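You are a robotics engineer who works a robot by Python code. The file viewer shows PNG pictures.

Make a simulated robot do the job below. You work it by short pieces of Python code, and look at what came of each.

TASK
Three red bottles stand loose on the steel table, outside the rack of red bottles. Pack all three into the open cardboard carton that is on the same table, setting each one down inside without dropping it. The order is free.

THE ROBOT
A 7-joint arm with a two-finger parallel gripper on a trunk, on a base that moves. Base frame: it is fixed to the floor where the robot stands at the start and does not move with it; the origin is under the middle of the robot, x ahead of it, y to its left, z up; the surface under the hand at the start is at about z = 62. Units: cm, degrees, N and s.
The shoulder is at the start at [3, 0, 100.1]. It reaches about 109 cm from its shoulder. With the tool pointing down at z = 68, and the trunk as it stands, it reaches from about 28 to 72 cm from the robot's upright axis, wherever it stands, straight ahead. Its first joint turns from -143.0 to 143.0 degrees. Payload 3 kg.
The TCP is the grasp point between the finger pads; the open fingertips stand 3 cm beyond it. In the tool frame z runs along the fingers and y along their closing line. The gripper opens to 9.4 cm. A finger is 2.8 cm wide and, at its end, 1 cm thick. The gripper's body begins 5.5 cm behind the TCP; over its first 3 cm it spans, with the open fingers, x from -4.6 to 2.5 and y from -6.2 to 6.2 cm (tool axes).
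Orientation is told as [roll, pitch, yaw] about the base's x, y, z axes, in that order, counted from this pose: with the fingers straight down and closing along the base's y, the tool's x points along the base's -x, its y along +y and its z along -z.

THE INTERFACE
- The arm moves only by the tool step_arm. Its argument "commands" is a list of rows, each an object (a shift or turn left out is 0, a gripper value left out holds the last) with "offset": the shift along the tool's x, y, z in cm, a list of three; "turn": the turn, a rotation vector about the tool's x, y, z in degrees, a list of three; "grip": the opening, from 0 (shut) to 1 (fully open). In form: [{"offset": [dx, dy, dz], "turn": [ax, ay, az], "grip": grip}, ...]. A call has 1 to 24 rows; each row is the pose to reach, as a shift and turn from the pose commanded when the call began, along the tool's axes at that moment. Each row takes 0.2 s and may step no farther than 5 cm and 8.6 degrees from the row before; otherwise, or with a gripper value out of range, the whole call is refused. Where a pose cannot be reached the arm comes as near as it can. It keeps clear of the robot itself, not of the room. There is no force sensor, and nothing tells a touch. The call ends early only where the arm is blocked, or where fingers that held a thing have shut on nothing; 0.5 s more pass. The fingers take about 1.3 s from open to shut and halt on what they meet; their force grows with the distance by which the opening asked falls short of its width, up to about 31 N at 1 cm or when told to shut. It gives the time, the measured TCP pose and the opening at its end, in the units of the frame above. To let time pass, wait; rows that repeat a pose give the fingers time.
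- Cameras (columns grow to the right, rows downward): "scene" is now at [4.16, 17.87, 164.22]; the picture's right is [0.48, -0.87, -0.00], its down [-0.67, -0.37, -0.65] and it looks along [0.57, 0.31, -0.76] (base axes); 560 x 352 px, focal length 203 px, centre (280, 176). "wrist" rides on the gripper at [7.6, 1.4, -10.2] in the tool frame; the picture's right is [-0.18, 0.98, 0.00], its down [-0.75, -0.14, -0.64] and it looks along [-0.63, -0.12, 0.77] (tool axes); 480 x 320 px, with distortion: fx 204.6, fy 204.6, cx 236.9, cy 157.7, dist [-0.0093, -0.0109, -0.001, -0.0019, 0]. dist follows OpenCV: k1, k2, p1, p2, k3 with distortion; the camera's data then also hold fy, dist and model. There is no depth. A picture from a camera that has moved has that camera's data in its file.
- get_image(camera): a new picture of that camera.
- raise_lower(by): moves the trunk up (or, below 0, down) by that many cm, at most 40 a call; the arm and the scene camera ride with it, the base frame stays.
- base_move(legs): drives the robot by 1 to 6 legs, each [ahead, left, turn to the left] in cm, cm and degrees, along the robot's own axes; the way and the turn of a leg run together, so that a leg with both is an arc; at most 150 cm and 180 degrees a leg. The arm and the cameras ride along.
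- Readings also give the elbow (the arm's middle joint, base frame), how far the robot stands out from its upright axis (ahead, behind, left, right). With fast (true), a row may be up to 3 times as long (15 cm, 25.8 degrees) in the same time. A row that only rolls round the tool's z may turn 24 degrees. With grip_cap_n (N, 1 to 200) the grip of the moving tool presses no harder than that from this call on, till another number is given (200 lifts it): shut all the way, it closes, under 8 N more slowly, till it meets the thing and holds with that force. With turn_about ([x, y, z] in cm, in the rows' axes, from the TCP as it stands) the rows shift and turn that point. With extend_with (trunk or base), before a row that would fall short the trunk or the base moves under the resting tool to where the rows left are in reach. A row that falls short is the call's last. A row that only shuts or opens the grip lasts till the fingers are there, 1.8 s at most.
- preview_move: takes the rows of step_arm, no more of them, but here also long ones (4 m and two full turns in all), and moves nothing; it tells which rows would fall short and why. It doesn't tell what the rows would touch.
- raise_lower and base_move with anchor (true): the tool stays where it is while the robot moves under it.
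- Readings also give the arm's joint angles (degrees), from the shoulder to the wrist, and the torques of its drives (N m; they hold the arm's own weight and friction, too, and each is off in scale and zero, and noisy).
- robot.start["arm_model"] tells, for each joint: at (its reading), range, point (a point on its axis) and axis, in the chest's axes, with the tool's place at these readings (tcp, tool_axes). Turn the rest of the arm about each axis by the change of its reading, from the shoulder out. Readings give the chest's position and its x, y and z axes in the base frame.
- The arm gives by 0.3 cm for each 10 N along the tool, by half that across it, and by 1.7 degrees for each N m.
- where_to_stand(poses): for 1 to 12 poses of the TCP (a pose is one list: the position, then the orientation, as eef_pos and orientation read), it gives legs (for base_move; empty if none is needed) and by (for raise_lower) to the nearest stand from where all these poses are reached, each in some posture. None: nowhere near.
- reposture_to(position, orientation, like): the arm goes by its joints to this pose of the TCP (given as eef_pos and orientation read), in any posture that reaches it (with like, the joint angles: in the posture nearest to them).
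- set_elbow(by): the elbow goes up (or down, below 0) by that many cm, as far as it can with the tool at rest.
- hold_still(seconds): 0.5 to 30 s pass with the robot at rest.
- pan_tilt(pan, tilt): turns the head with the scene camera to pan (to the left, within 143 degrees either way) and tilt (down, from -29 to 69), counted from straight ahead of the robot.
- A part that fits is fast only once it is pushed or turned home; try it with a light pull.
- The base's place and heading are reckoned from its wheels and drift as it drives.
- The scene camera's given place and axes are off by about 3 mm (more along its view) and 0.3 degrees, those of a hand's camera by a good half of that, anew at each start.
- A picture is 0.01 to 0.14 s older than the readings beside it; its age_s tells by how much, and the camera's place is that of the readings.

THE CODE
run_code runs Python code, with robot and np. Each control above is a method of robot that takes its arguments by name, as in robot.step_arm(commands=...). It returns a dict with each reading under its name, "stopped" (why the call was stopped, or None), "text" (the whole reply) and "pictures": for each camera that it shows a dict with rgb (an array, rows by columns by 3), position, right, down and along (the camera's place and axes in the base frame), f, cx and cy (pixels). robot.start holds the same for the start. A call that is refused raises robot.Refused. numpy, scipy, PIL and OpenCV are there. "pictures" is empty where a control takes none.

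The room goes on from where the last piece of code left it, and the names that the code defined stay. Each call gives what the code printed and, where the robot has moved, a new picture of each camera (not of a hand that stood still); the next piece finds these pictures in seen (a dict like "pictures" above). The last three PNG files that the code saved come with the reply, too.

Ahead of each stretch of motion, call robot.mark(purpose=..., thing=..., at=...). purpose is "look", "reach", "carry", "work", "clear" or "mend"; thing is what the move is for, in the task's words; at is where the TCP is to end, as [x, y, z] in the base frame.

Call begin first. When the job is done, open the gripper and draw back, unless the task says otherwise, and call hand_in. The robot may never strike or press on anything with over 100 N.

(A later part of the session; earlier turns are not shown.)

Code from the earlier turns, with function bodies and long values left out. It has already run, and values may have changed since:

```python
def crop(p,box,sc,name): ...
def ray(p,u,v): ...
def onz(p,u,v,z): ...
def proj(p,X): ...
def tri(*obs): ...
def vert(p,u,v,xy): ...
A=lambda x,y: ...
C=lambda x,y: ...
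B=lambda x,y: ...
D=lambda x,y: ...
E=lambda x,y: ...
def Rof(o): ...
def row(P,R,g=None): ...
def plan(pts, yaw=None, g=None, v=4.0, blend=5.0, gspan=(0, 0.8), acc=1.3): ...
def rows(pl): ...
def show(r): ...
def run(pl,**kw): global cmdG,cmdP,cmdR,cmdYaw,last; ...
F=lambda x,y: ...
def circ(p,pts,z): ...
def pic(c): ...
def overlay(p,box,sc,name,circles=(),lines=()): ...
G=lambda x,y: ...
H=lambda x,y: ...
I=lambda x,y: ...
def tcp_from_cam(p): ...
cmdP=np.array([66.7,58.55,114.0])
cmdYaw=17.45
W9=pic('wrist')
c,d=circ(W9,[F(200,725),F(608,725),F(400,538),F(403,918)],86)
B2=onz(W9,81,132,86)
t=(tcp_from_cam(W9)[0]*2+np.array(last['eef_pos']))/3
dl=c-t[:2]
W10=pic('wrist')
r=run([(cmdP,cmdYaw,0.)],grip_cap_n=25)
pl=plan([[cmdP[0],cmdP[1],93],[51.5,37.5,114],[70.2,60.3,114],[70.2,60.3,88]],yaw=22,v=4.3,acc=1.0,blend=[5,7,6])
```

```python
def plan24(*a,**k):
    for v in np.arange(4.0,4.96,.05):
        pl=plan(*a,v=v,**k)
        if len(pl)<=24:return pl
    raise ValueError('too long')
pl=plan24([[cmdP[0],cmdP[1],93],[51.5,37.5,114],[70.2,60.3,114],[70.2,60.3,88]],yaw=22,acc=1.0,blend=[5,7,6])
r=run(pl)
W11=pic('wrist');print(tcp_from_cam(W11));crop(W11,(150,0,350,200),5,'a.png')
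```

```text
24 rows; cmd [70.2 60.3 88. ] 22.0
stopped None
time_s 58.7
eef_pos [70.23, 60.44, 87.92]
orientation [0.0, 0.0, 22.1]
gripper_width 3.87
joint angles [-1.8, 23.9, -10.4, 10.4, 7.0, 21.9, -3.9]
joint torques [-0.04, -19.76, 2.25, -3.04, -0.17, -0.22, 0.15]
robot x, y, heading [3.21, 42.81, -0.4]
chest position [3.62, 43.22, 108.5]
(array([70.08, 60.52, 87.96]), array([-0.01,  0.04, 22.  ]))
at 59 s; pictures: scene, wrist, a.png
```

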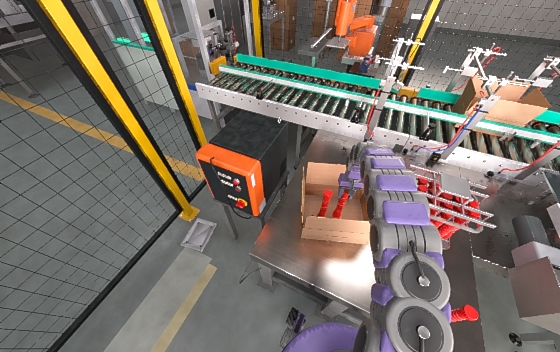

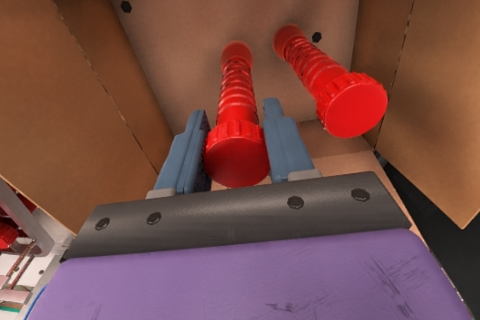

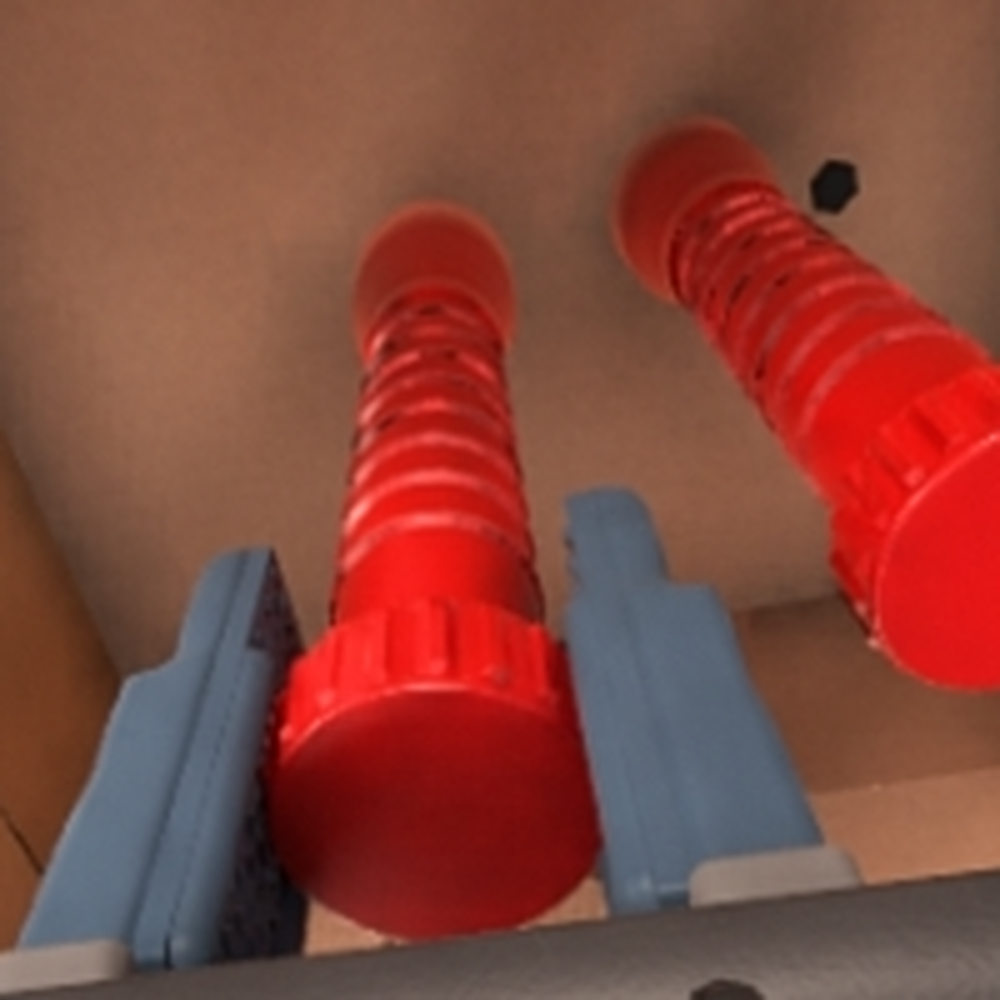

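```python
def setdown(z):
    z0=cmdP[2];return run([(np.array([cmdP[0],cmdP[1],z+(z0-z)*f]),cmdYaw,None) for f in (.8,.5,.27,.13,.05,0)])
r=setdown(84.62)
W12=pic('wrist');print(tcp_from_cam(W12));crop(W12,(150,0,400,200),4,'a.png')
if r['joint torques'][1]>-17:
    robot.mark(purpose='clear',thing='second red bottle in the carton',at=[70.1,60.3,96])
    r=run([(cmdP,cmdYaw,.66)])
    crop(pic('wrist'),(150,0,400,200),4,'b.png')
```

```text
6 rows; cmd [70.2  60.3  84.62] 22.0
stopped None
time_s 60.1
eef_pos [70.04, 60.31, 84.66]
orientation [0.0, 0.1, 22.1]
gripper_width 3.87
joint angles [-1.6, 25.0, -10.4, 10.4, 5.9, 20.8, -3.4]
joint torques [-1.08, -15.82, 1.82, -0.05, -0.06, -0.11, 0.19]
robot x, y, heading [3.22, 42.81, -0.4]
chest position [3.61, 43.21, 108.5]
(array([69.96, 60.36, 84.8 ]), array([ 0.05,  0.  , 22.  ]))
1 rows; cmd [70.2  60.3  84.62] 22.0
stopped None
time_s 60.9
eef_pos [70.04, 60.32, 84.55]
orientation [-0.1, 0.2, 22.1]
gripper_width 6.16
joint angles [-1.6, 25.1, -10.4, 10.3, 5.8, 20.9, -3.3]
joint torques [-0.3, -20.36, 1.7, -3.9, 0.03, -0.11, 0.07]
robot x, y, heading [3.21, 42.81, -0.4]
chest position [3.63, 43.21, 108.5]
at 61 s; pictures: scene, wrist, a.png, b.png
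```

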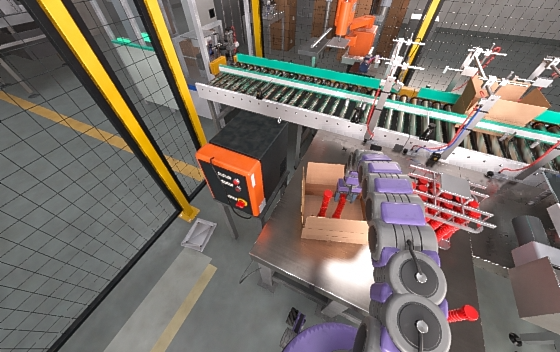

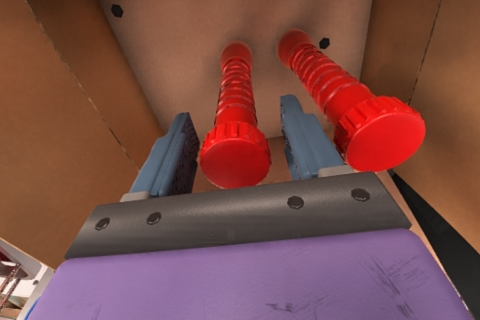

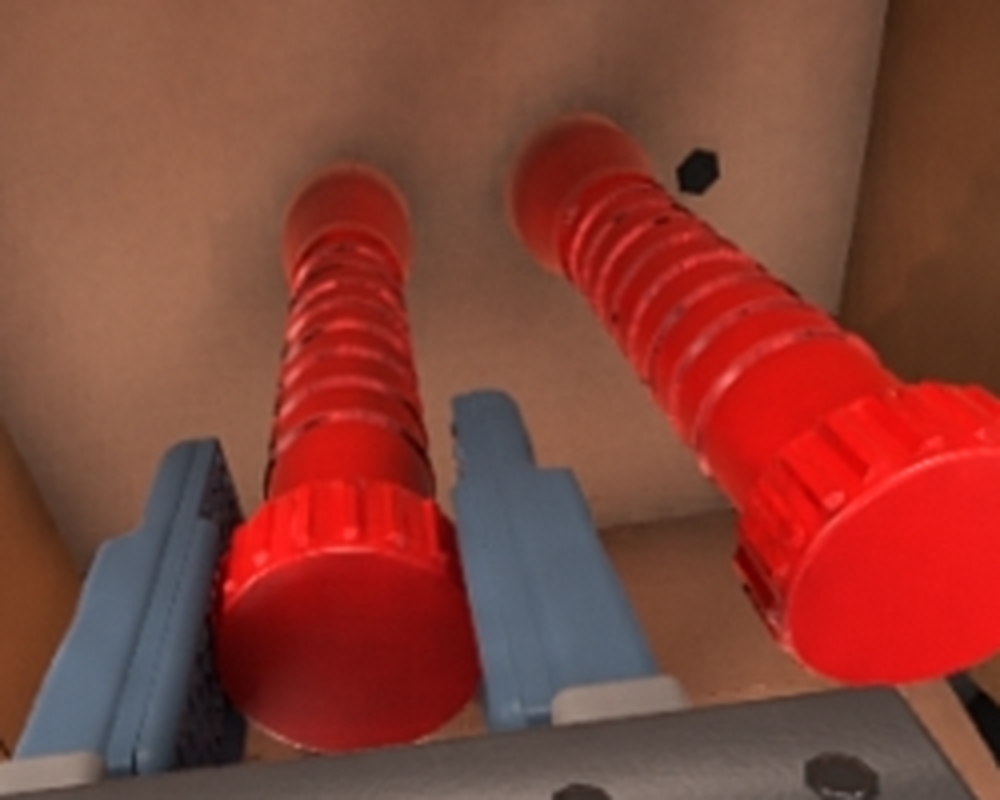

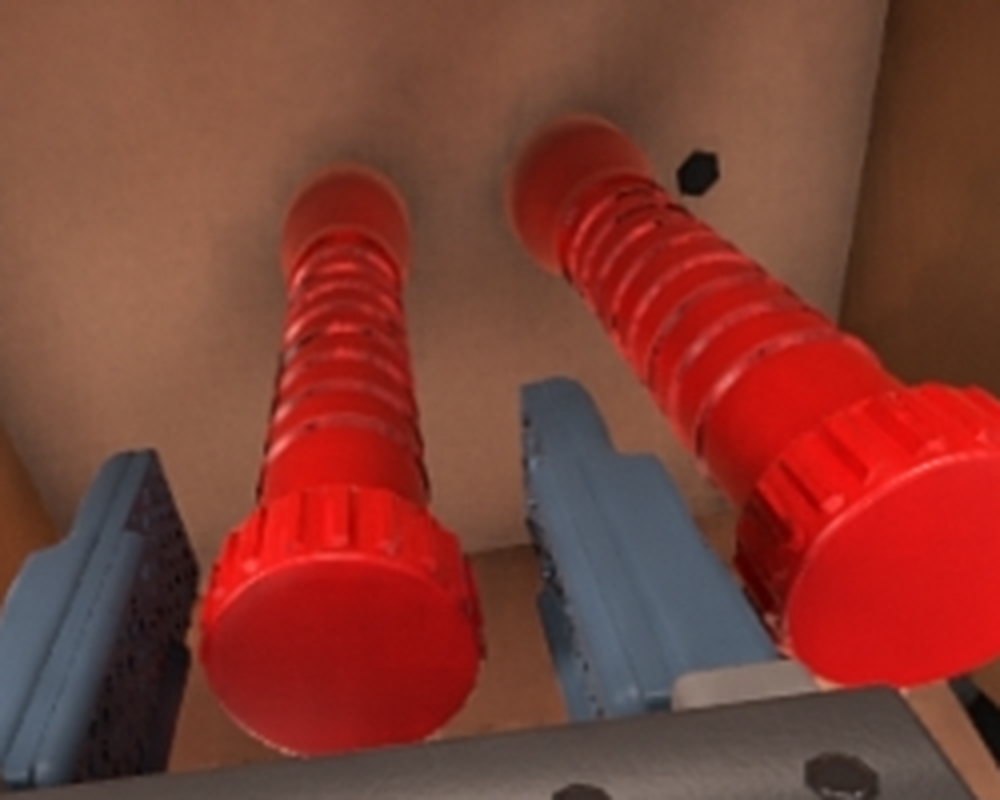

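```python
robot.mark(purpose='reach',thing='third loose red bottle',at=[44.4,11.0,84.2])
r=run(plan([[cmdP[0],cmdP[1],97],[44.55,11.0,97],[44.55,11.0,91]],yaw=12,g=.85,gspan=(.25,.8),v=4.5,acc=1.0,blend=[5,6]))
W13=pic('wrist');print(tcp_from_cam(W13));crop(W13,(190,25,290,145),9,'a.png')
```

```text
20 rows; cmd [44.55 11.   91.  ] 12.0
stopped None
time_s 66.0
eef_pos [44.49, 10.87, 91.08]
orientation [0.1, 0.1, 11.9]
gripper_width 7.98
joint angles [35.4, 14.5, 5.6, 25.3, -14.1, 11.8, -44.0]
joint torques [-0.66, -15.64, 0.44, -2.7, 0.01, -0.1, 0.11]
robot x, y, heading [3.21, 42.81, -0.4]
chest position [3.49, 42.89, 108.53]
(array([44.34, 10.89, 91.17]), array([ 0.18,  0.  , 11.95]))
at 66 s; pictures: scene, wrist, a.png
```

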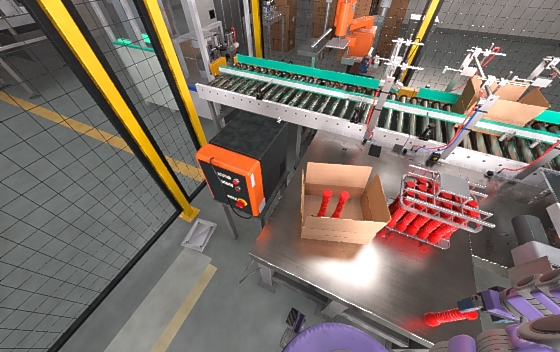

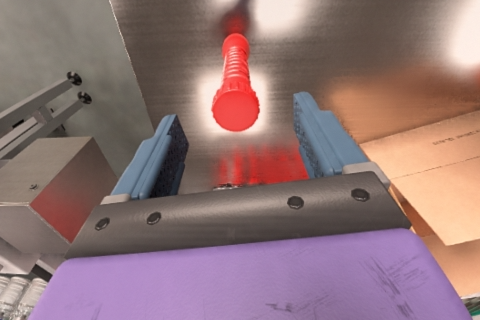

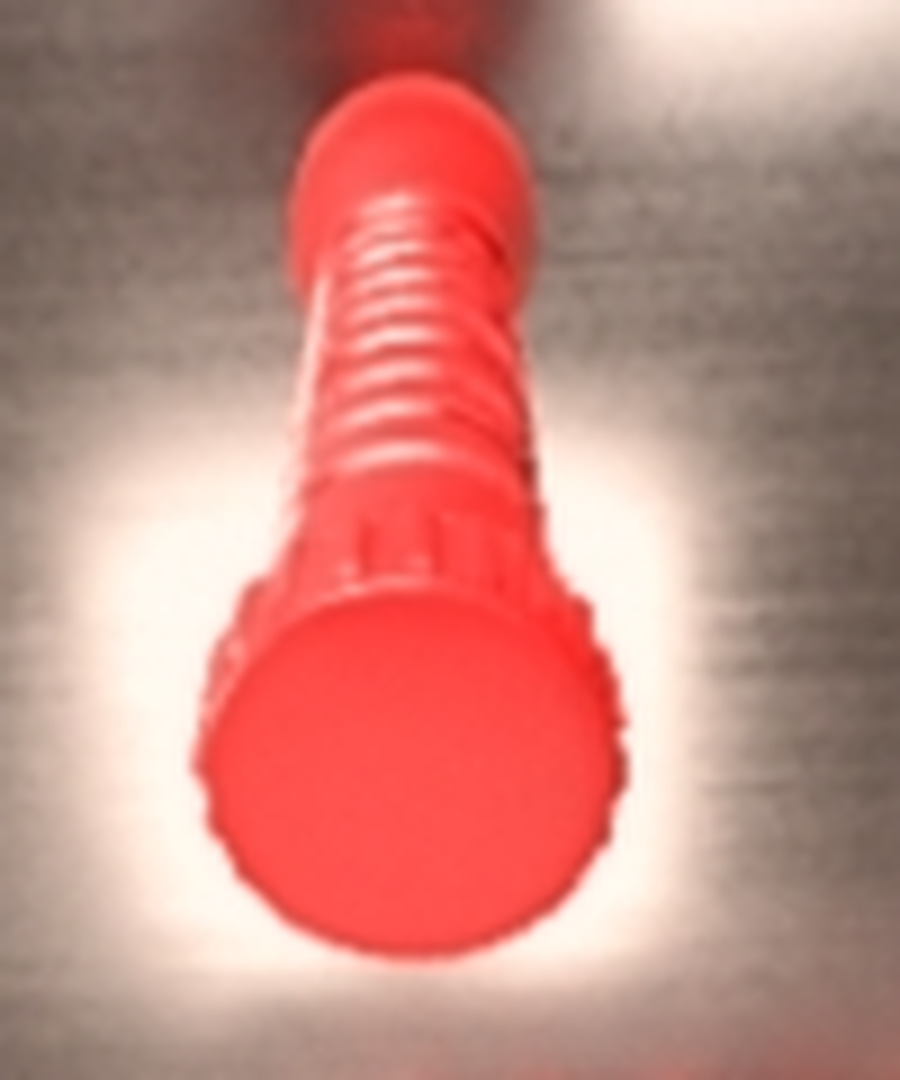

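```python
c,d=circ(W13,[F(208,770),F(616,770),F(410,582),F(415,958)],86);print(c,d)
t=(tcp_from_cam(W13)[0]*2+np.array(last['eef_pos']))/3
dl=c-t[:2];print(dl);assert np.linalg.norm(dl)<1
r=run(plan([[cmdP[0]+dl[0],cmdP[1]+dl[1],84.15]],v=2.5,acc=1.0))
r=run([(cmdP,cmdYaw,0.)],grip_cap_n=25)
W14=pic('wrist');print(tcp_from_cam(W14));crop(W14,(150,0,350,200),5,'a.png')
pl=plan24([[cmdP[0],cmdP[1],92],[56,29,114],[73.2,52.85,114],[73.2,52.85,88]],yaw=22,acc=1.0,blend=[5,7,5])
print(len(pl),robot.preview_move(commands=rows(pl))['text']);print(np.array([p[0] for p in pl]))
```

```text
[44.54 10.8 ] 3.76
[ 0.15 -0.08]
5 rows; cmd [44.7  10.92 84.15] 12.0
stopped None
time_s 67.4
eef_pos [44.67, 10.84, 84.24]
orientation [0.1, 0.1, 11.9]
gripper_width 7.98
joint angles [35.2, 17.5, 5.4, 25.1, -14.4, 9.1, -43.5]
joint torques [-0.42, -16.12, 0.1, -1.62, -0.03, 0.02, 0.17]
robot x, y, heading [3.21, 42.81, -0.4]
chest position [3.5, 42.88, 108.53]
1 rows; cmd [44.7  10.92 84.15] 12.0
stopped None
time_s 69.2
eef_pos [44.68, 10.83, 84.21]
orientation [0.1, 0.2, 11.9]
gripper_width 3.88
joint angles [35.2, 17.6, 5.3, 25.1, -14.4, 9.1, -43.3]
joint torques [-1.12, -17.12, 0.24, -1.56, 0.03, -0.22, 0.17]
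robot x, y, heading [3.21, 42.81, -0.4]
chest position [3.51, 42.88, 108.53]
(array([44.6 , 10.92, 84.26]), array([ 0.14,  0.15, 11.86]))
24 every row is in reach
[[ 44.7   10.92  84.75]
 [ 44.7   10.92  86.34]
 [ 44.78  11.04  88.93]
 [ 45.33  11.92  92.34]
 [ 46.76  14.22  96.01]
 [ 48.47  16.95  99.34]
 [ 50.18  19.69 102.67]
 [ 51.89  22.42 106.  ]
 [ 53.6   25.16 109.31]
 [ 55.62  28.26 112.08]
 [ 58.07  31.84 113.66]
 [ 60.75  35.59 114.  ]
 [ 63.46  39.35 114.  ]
 [ 66.17  43.11 114.  ]
 [ 68.88  46.87 114.  ]
 [ 71.57  50.6  113.67]
 [ 73.15  52.78 110.22]
 [ 73.2   52.85 105.59]
 [ 73.2   52.85 100.95]
 [ 73.2   52.85  96.37]
 [ 73.2   52.85  92.78]
 [ 73.2   52.85  90.19]
 [ 73.2   52.85  88.6 ]
 [ 73.2   52.85  88.  ]]
at 69 s; pictures: scene, wrist, a.png
```

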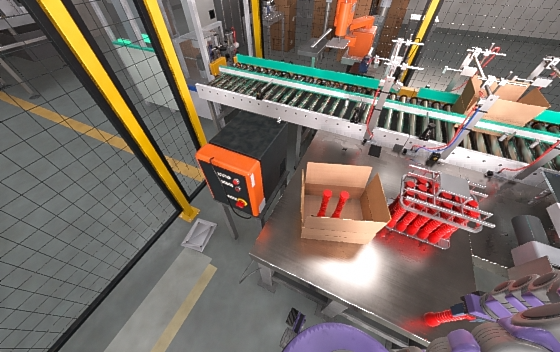

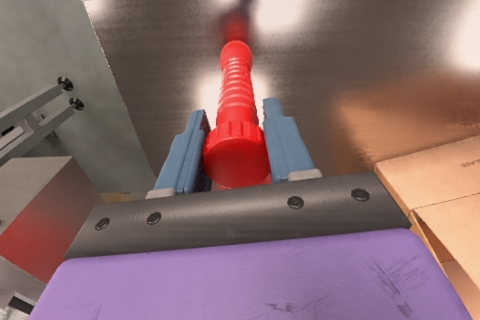

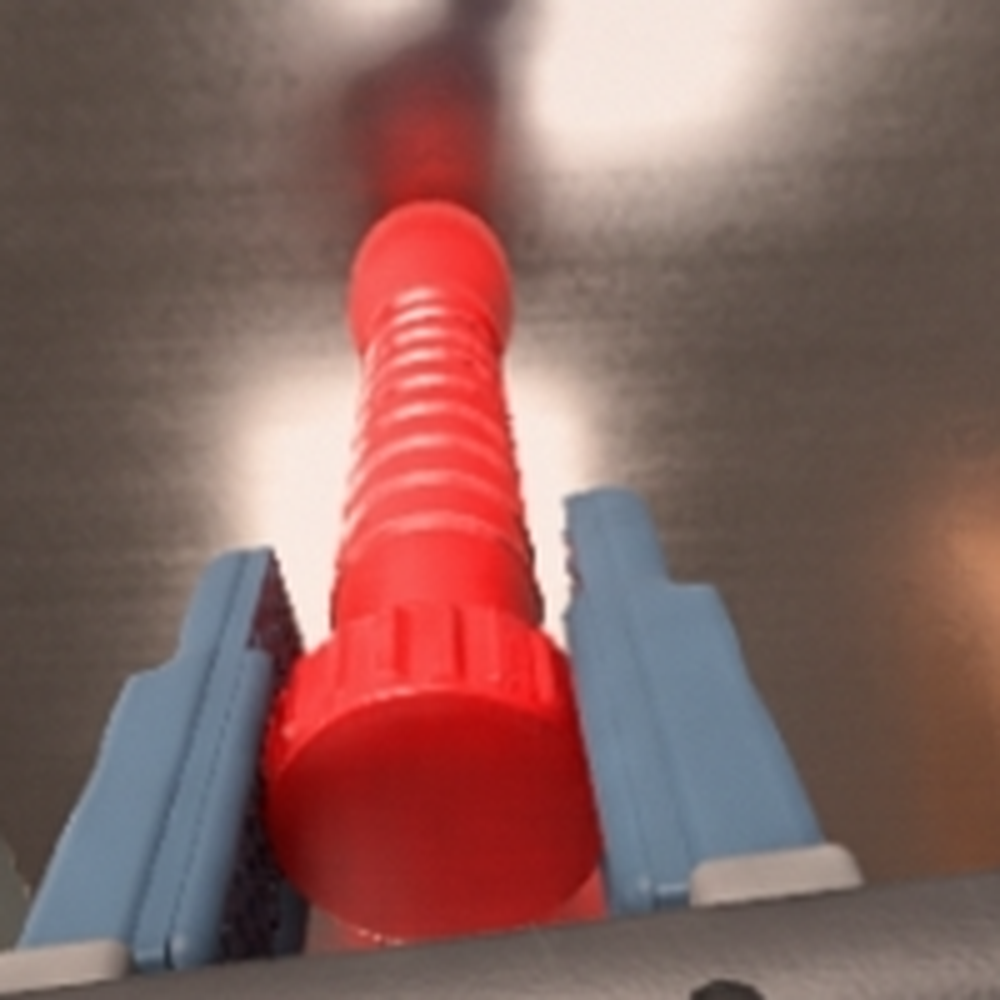

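```python
robot.mark(purpose='carry',thing='third red bottle to the carton',at=[73.1,52.9,84.7])
r=run(pl)
W15=pic('wrist');print(tcp_from_cam(W15));crop(W15,(150,0,350,200),5,'a.png')
```

```text
24 rows; cmd [73.2  52.85 88.  ] 21.999999999999996
stopped None
time_s 75.2
eef_pos [73.2, 52.92, 88.01]
orientation [-0.2, 0.1, 21.8]
gripper_width 3.88
joint angles [-3.0, 24.6, -4.3, 9.5, 2.4, 22.7, -12.0]
joint torques [-0.31, -21.03, 1.32, -4.24, 0.05, -0.22, 0.1]
robot x, y, heading [3.21, 42.81, -0.4]
chest position [3.65, 43.25, 108.58]
(array([73.03, 52.8 , 88.08]), array([-0.23,  0.11, 21.89]))
at 75 s; pictures: scene, wrist, a.png
```

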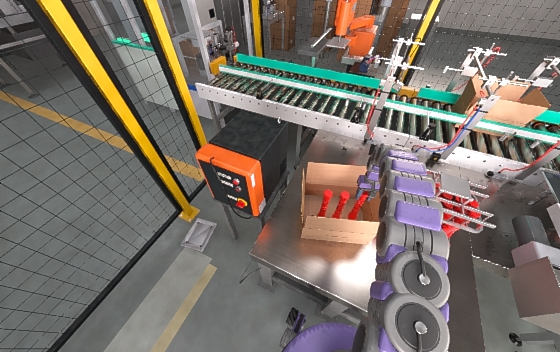

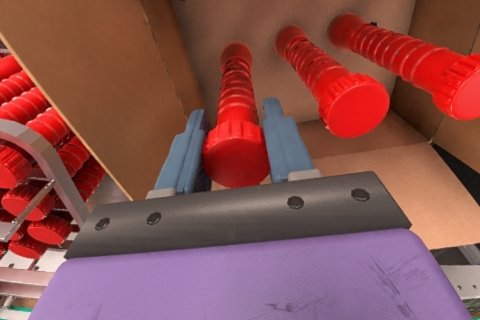

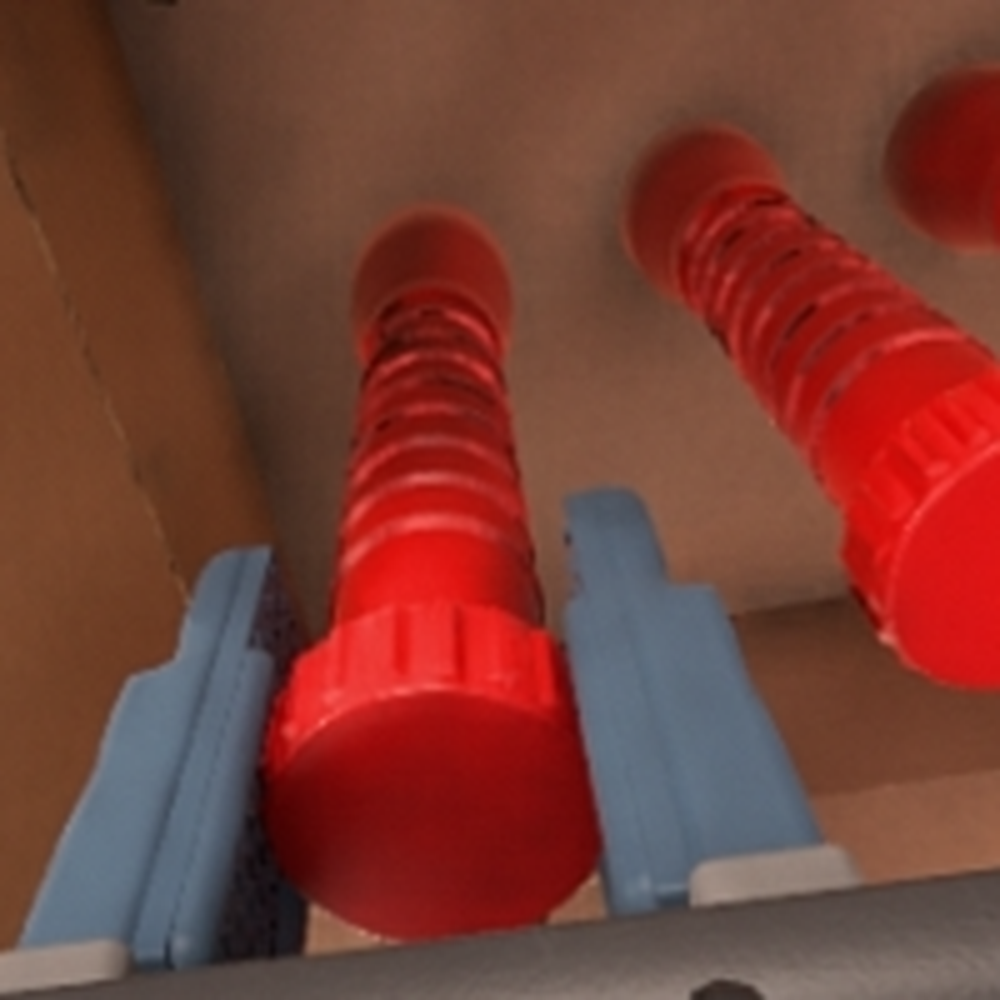

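```python
r=setdown(84.6)
print(tcp_from_cam(pic('wrist')))
if r['joint torques'][1]>-18:
    robot.mark(purpose='clear',thing='third red bottle in the carton',at=[62,50,106])
    r=run([(cmdP,cmdYaw,.66)])
crop(pic('wrist'),(150,0,400,200),4,'b.png')
```

```text
6 rows; cmd [73.2  52.85 84.6 ] 21.999999999999996
stopped None
time_s 76.5
eef_pos [73.11, 52.69, 84.63]
orientation [-0.3, 0.0, 21.8]
gripper_width 3.88
joint angles [-2.9, 25.7, -4.4, 9.4, 2.0, 21.6, -11.9]
joint torques [-0.72, -22.47, 0.97, -5.2, -0.03, 0.13, 0.14]
robot x, y, heading [3.21, 42.81, -0.4]
chest position [3.65, 43.24, 108.58]
(array([73.07, 52.9 , 84.67]), array([-0.12,  0.02, 21.84]))
at 77 s; pictures: scene, wrist, b.png
```

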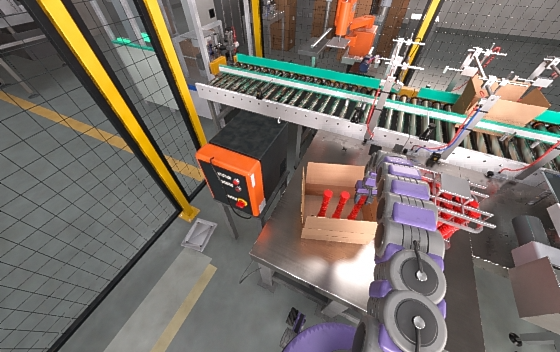

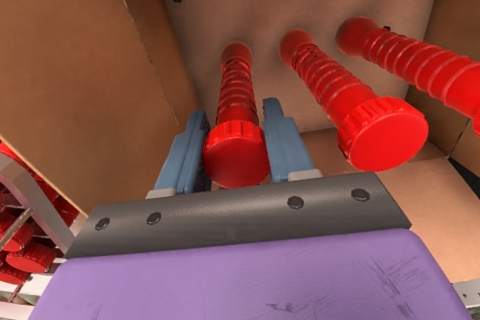

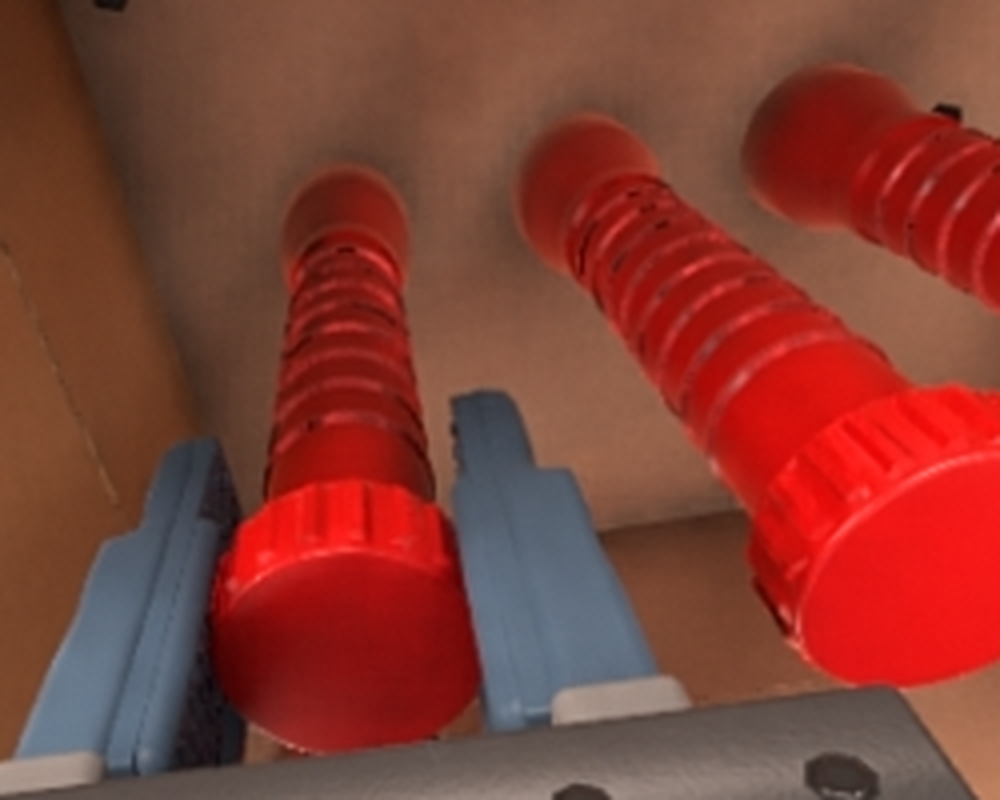

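```python
r=run([(cmdP+[0,0,-.1],cmdYaw,None),(cmdP+[0,0,-.2],cmdYaw,None)])
if r['joint torques'][1]>-19.5:
    robot.mark(purpose='clear',thing='third red bottle in the carton',at=[62,50,106])
    r=run([(cmdP,cmdYaw,.66)])
crop(pic('wrist'),(150,0,400,200),4,'b.png')
```

```text
2 rows; cmd [73.2  52.85 84.4 ] 21.999999999999996
stopped None
time_s 77.1
eef_pos [73.14, 52.73, 84.58]
orientation [-0.3, 0.1, 21.8]
gripper_width 3.88
joint angles [-2.9, 25.8, -4.4, 9.3, 1.9, 21.7, -11.8]
joint torques [-1.33, -15.76, 0.66, 1.99, -0.03, -0.47, 0.19]
robot x, y, heading [3.22, 42.81, -0.4]
chest position [3.62, 43.23, 108.59]
1 rows; cmd [73.2  52.85 84.4 ] 21.999999999999996
stopped None
time_s 77.9
eef_pos [73.0, 52.78, 84.53]
orientation [-0.3, 0.1, 21.8]
gripper_width 6.19
joint angles [-2.9, 25.9, -4.4, 9.3, 1.8, 21.7, -11.7]
joint torques [-0.4, -20.66, 1.3, -4.19, -0.01, 0.01, 0.07]
robot x, y, heading [3.21, 42.81, -0.4]
chest position [3.64, 43.24, 108.58]
at 78 s; pictures: scene, wrist, b.png
```

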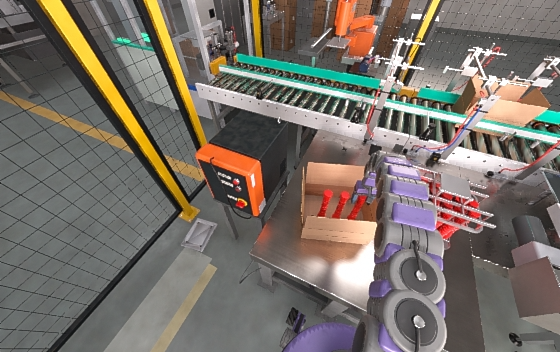

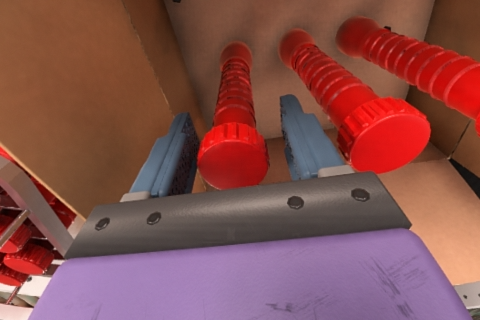

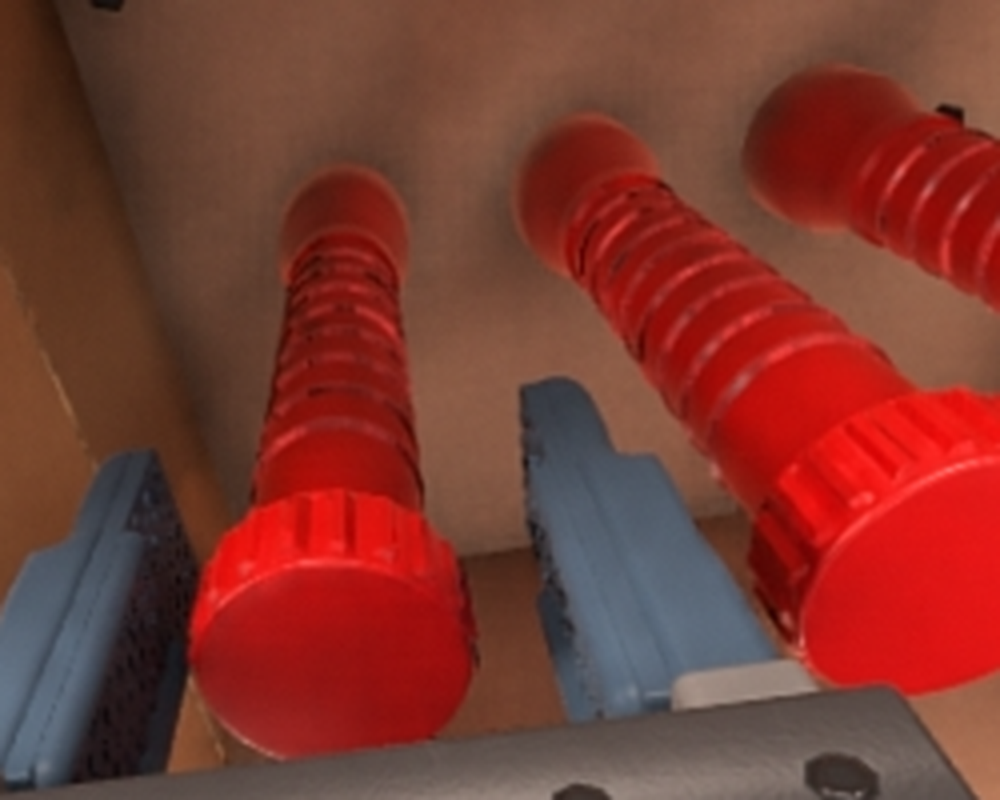

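```python
robot.mark(purpose='clear',thing='carton with the three red bottles',at=[60,46,106])
r=run(plan([[cmdP[0],cmdP[1],98],[60,46,106]],g=1.,gspan=(.4,.95),v=4,acc=.9,blend=5))
Sf=pic('scene');Wf=pic('wrist')
crop(Sf,(280,140,520,340),5,'a.png')
overlay(Wf,(120,0,420,200),4,'b.png',[((67.0,67.7,86.45),3.7),((70.0,60.35,86.45),3.7),((73.1,52.75,86.45),3.7)])
```

```text
12 rows; cmd [ 60.  46. 106.] 21.999999999999996
stopped None
time_s 80.8
eef_pos [59.91, 46.09, 105.92]
orientation [0.2, 0.3, 21.9]
gripper_width 9.34
joint angles [-1.7, 11.8, -1.9, 20.2, 3.4, 21.2, -20.1]
joint torques [-0.33, -17.01, 1.4, -3.71, -0.08, -0.19, 0.13]
robot x, y, heading [3.21, 42.81, -0.4]
chest position [3.52, 43.0, 108.48]
at 81 s; pictures: scene, wrist, a.png, b.png
```

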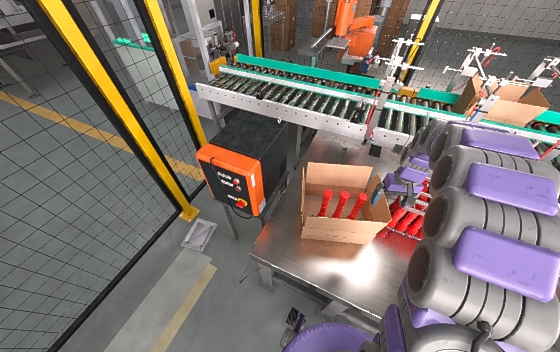

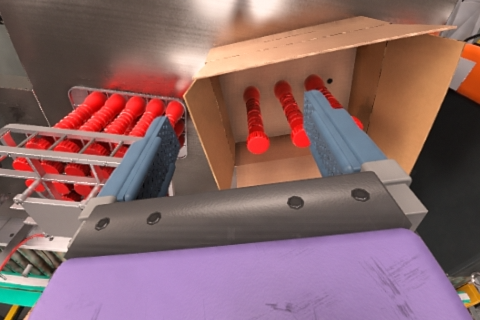

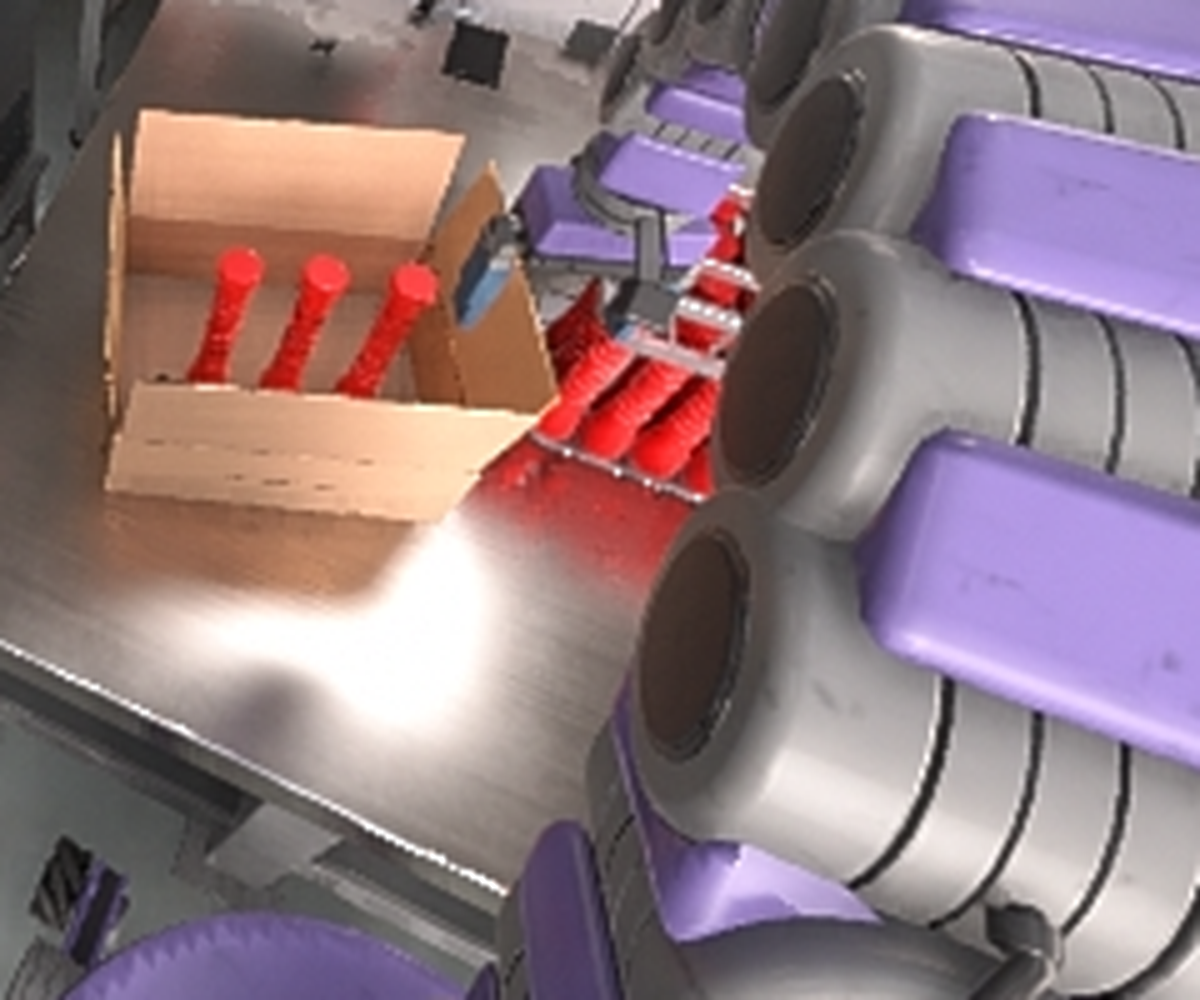

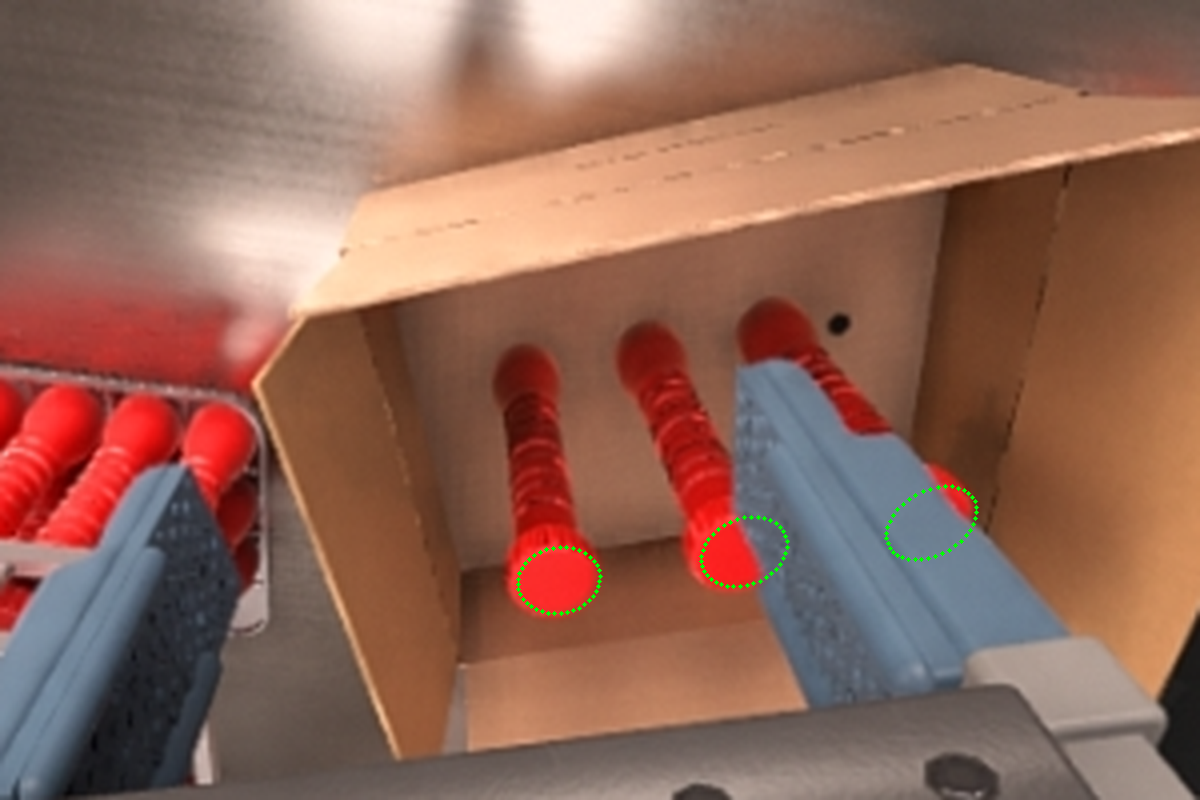

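Request:
hand_in()

```text
Handed in.
```

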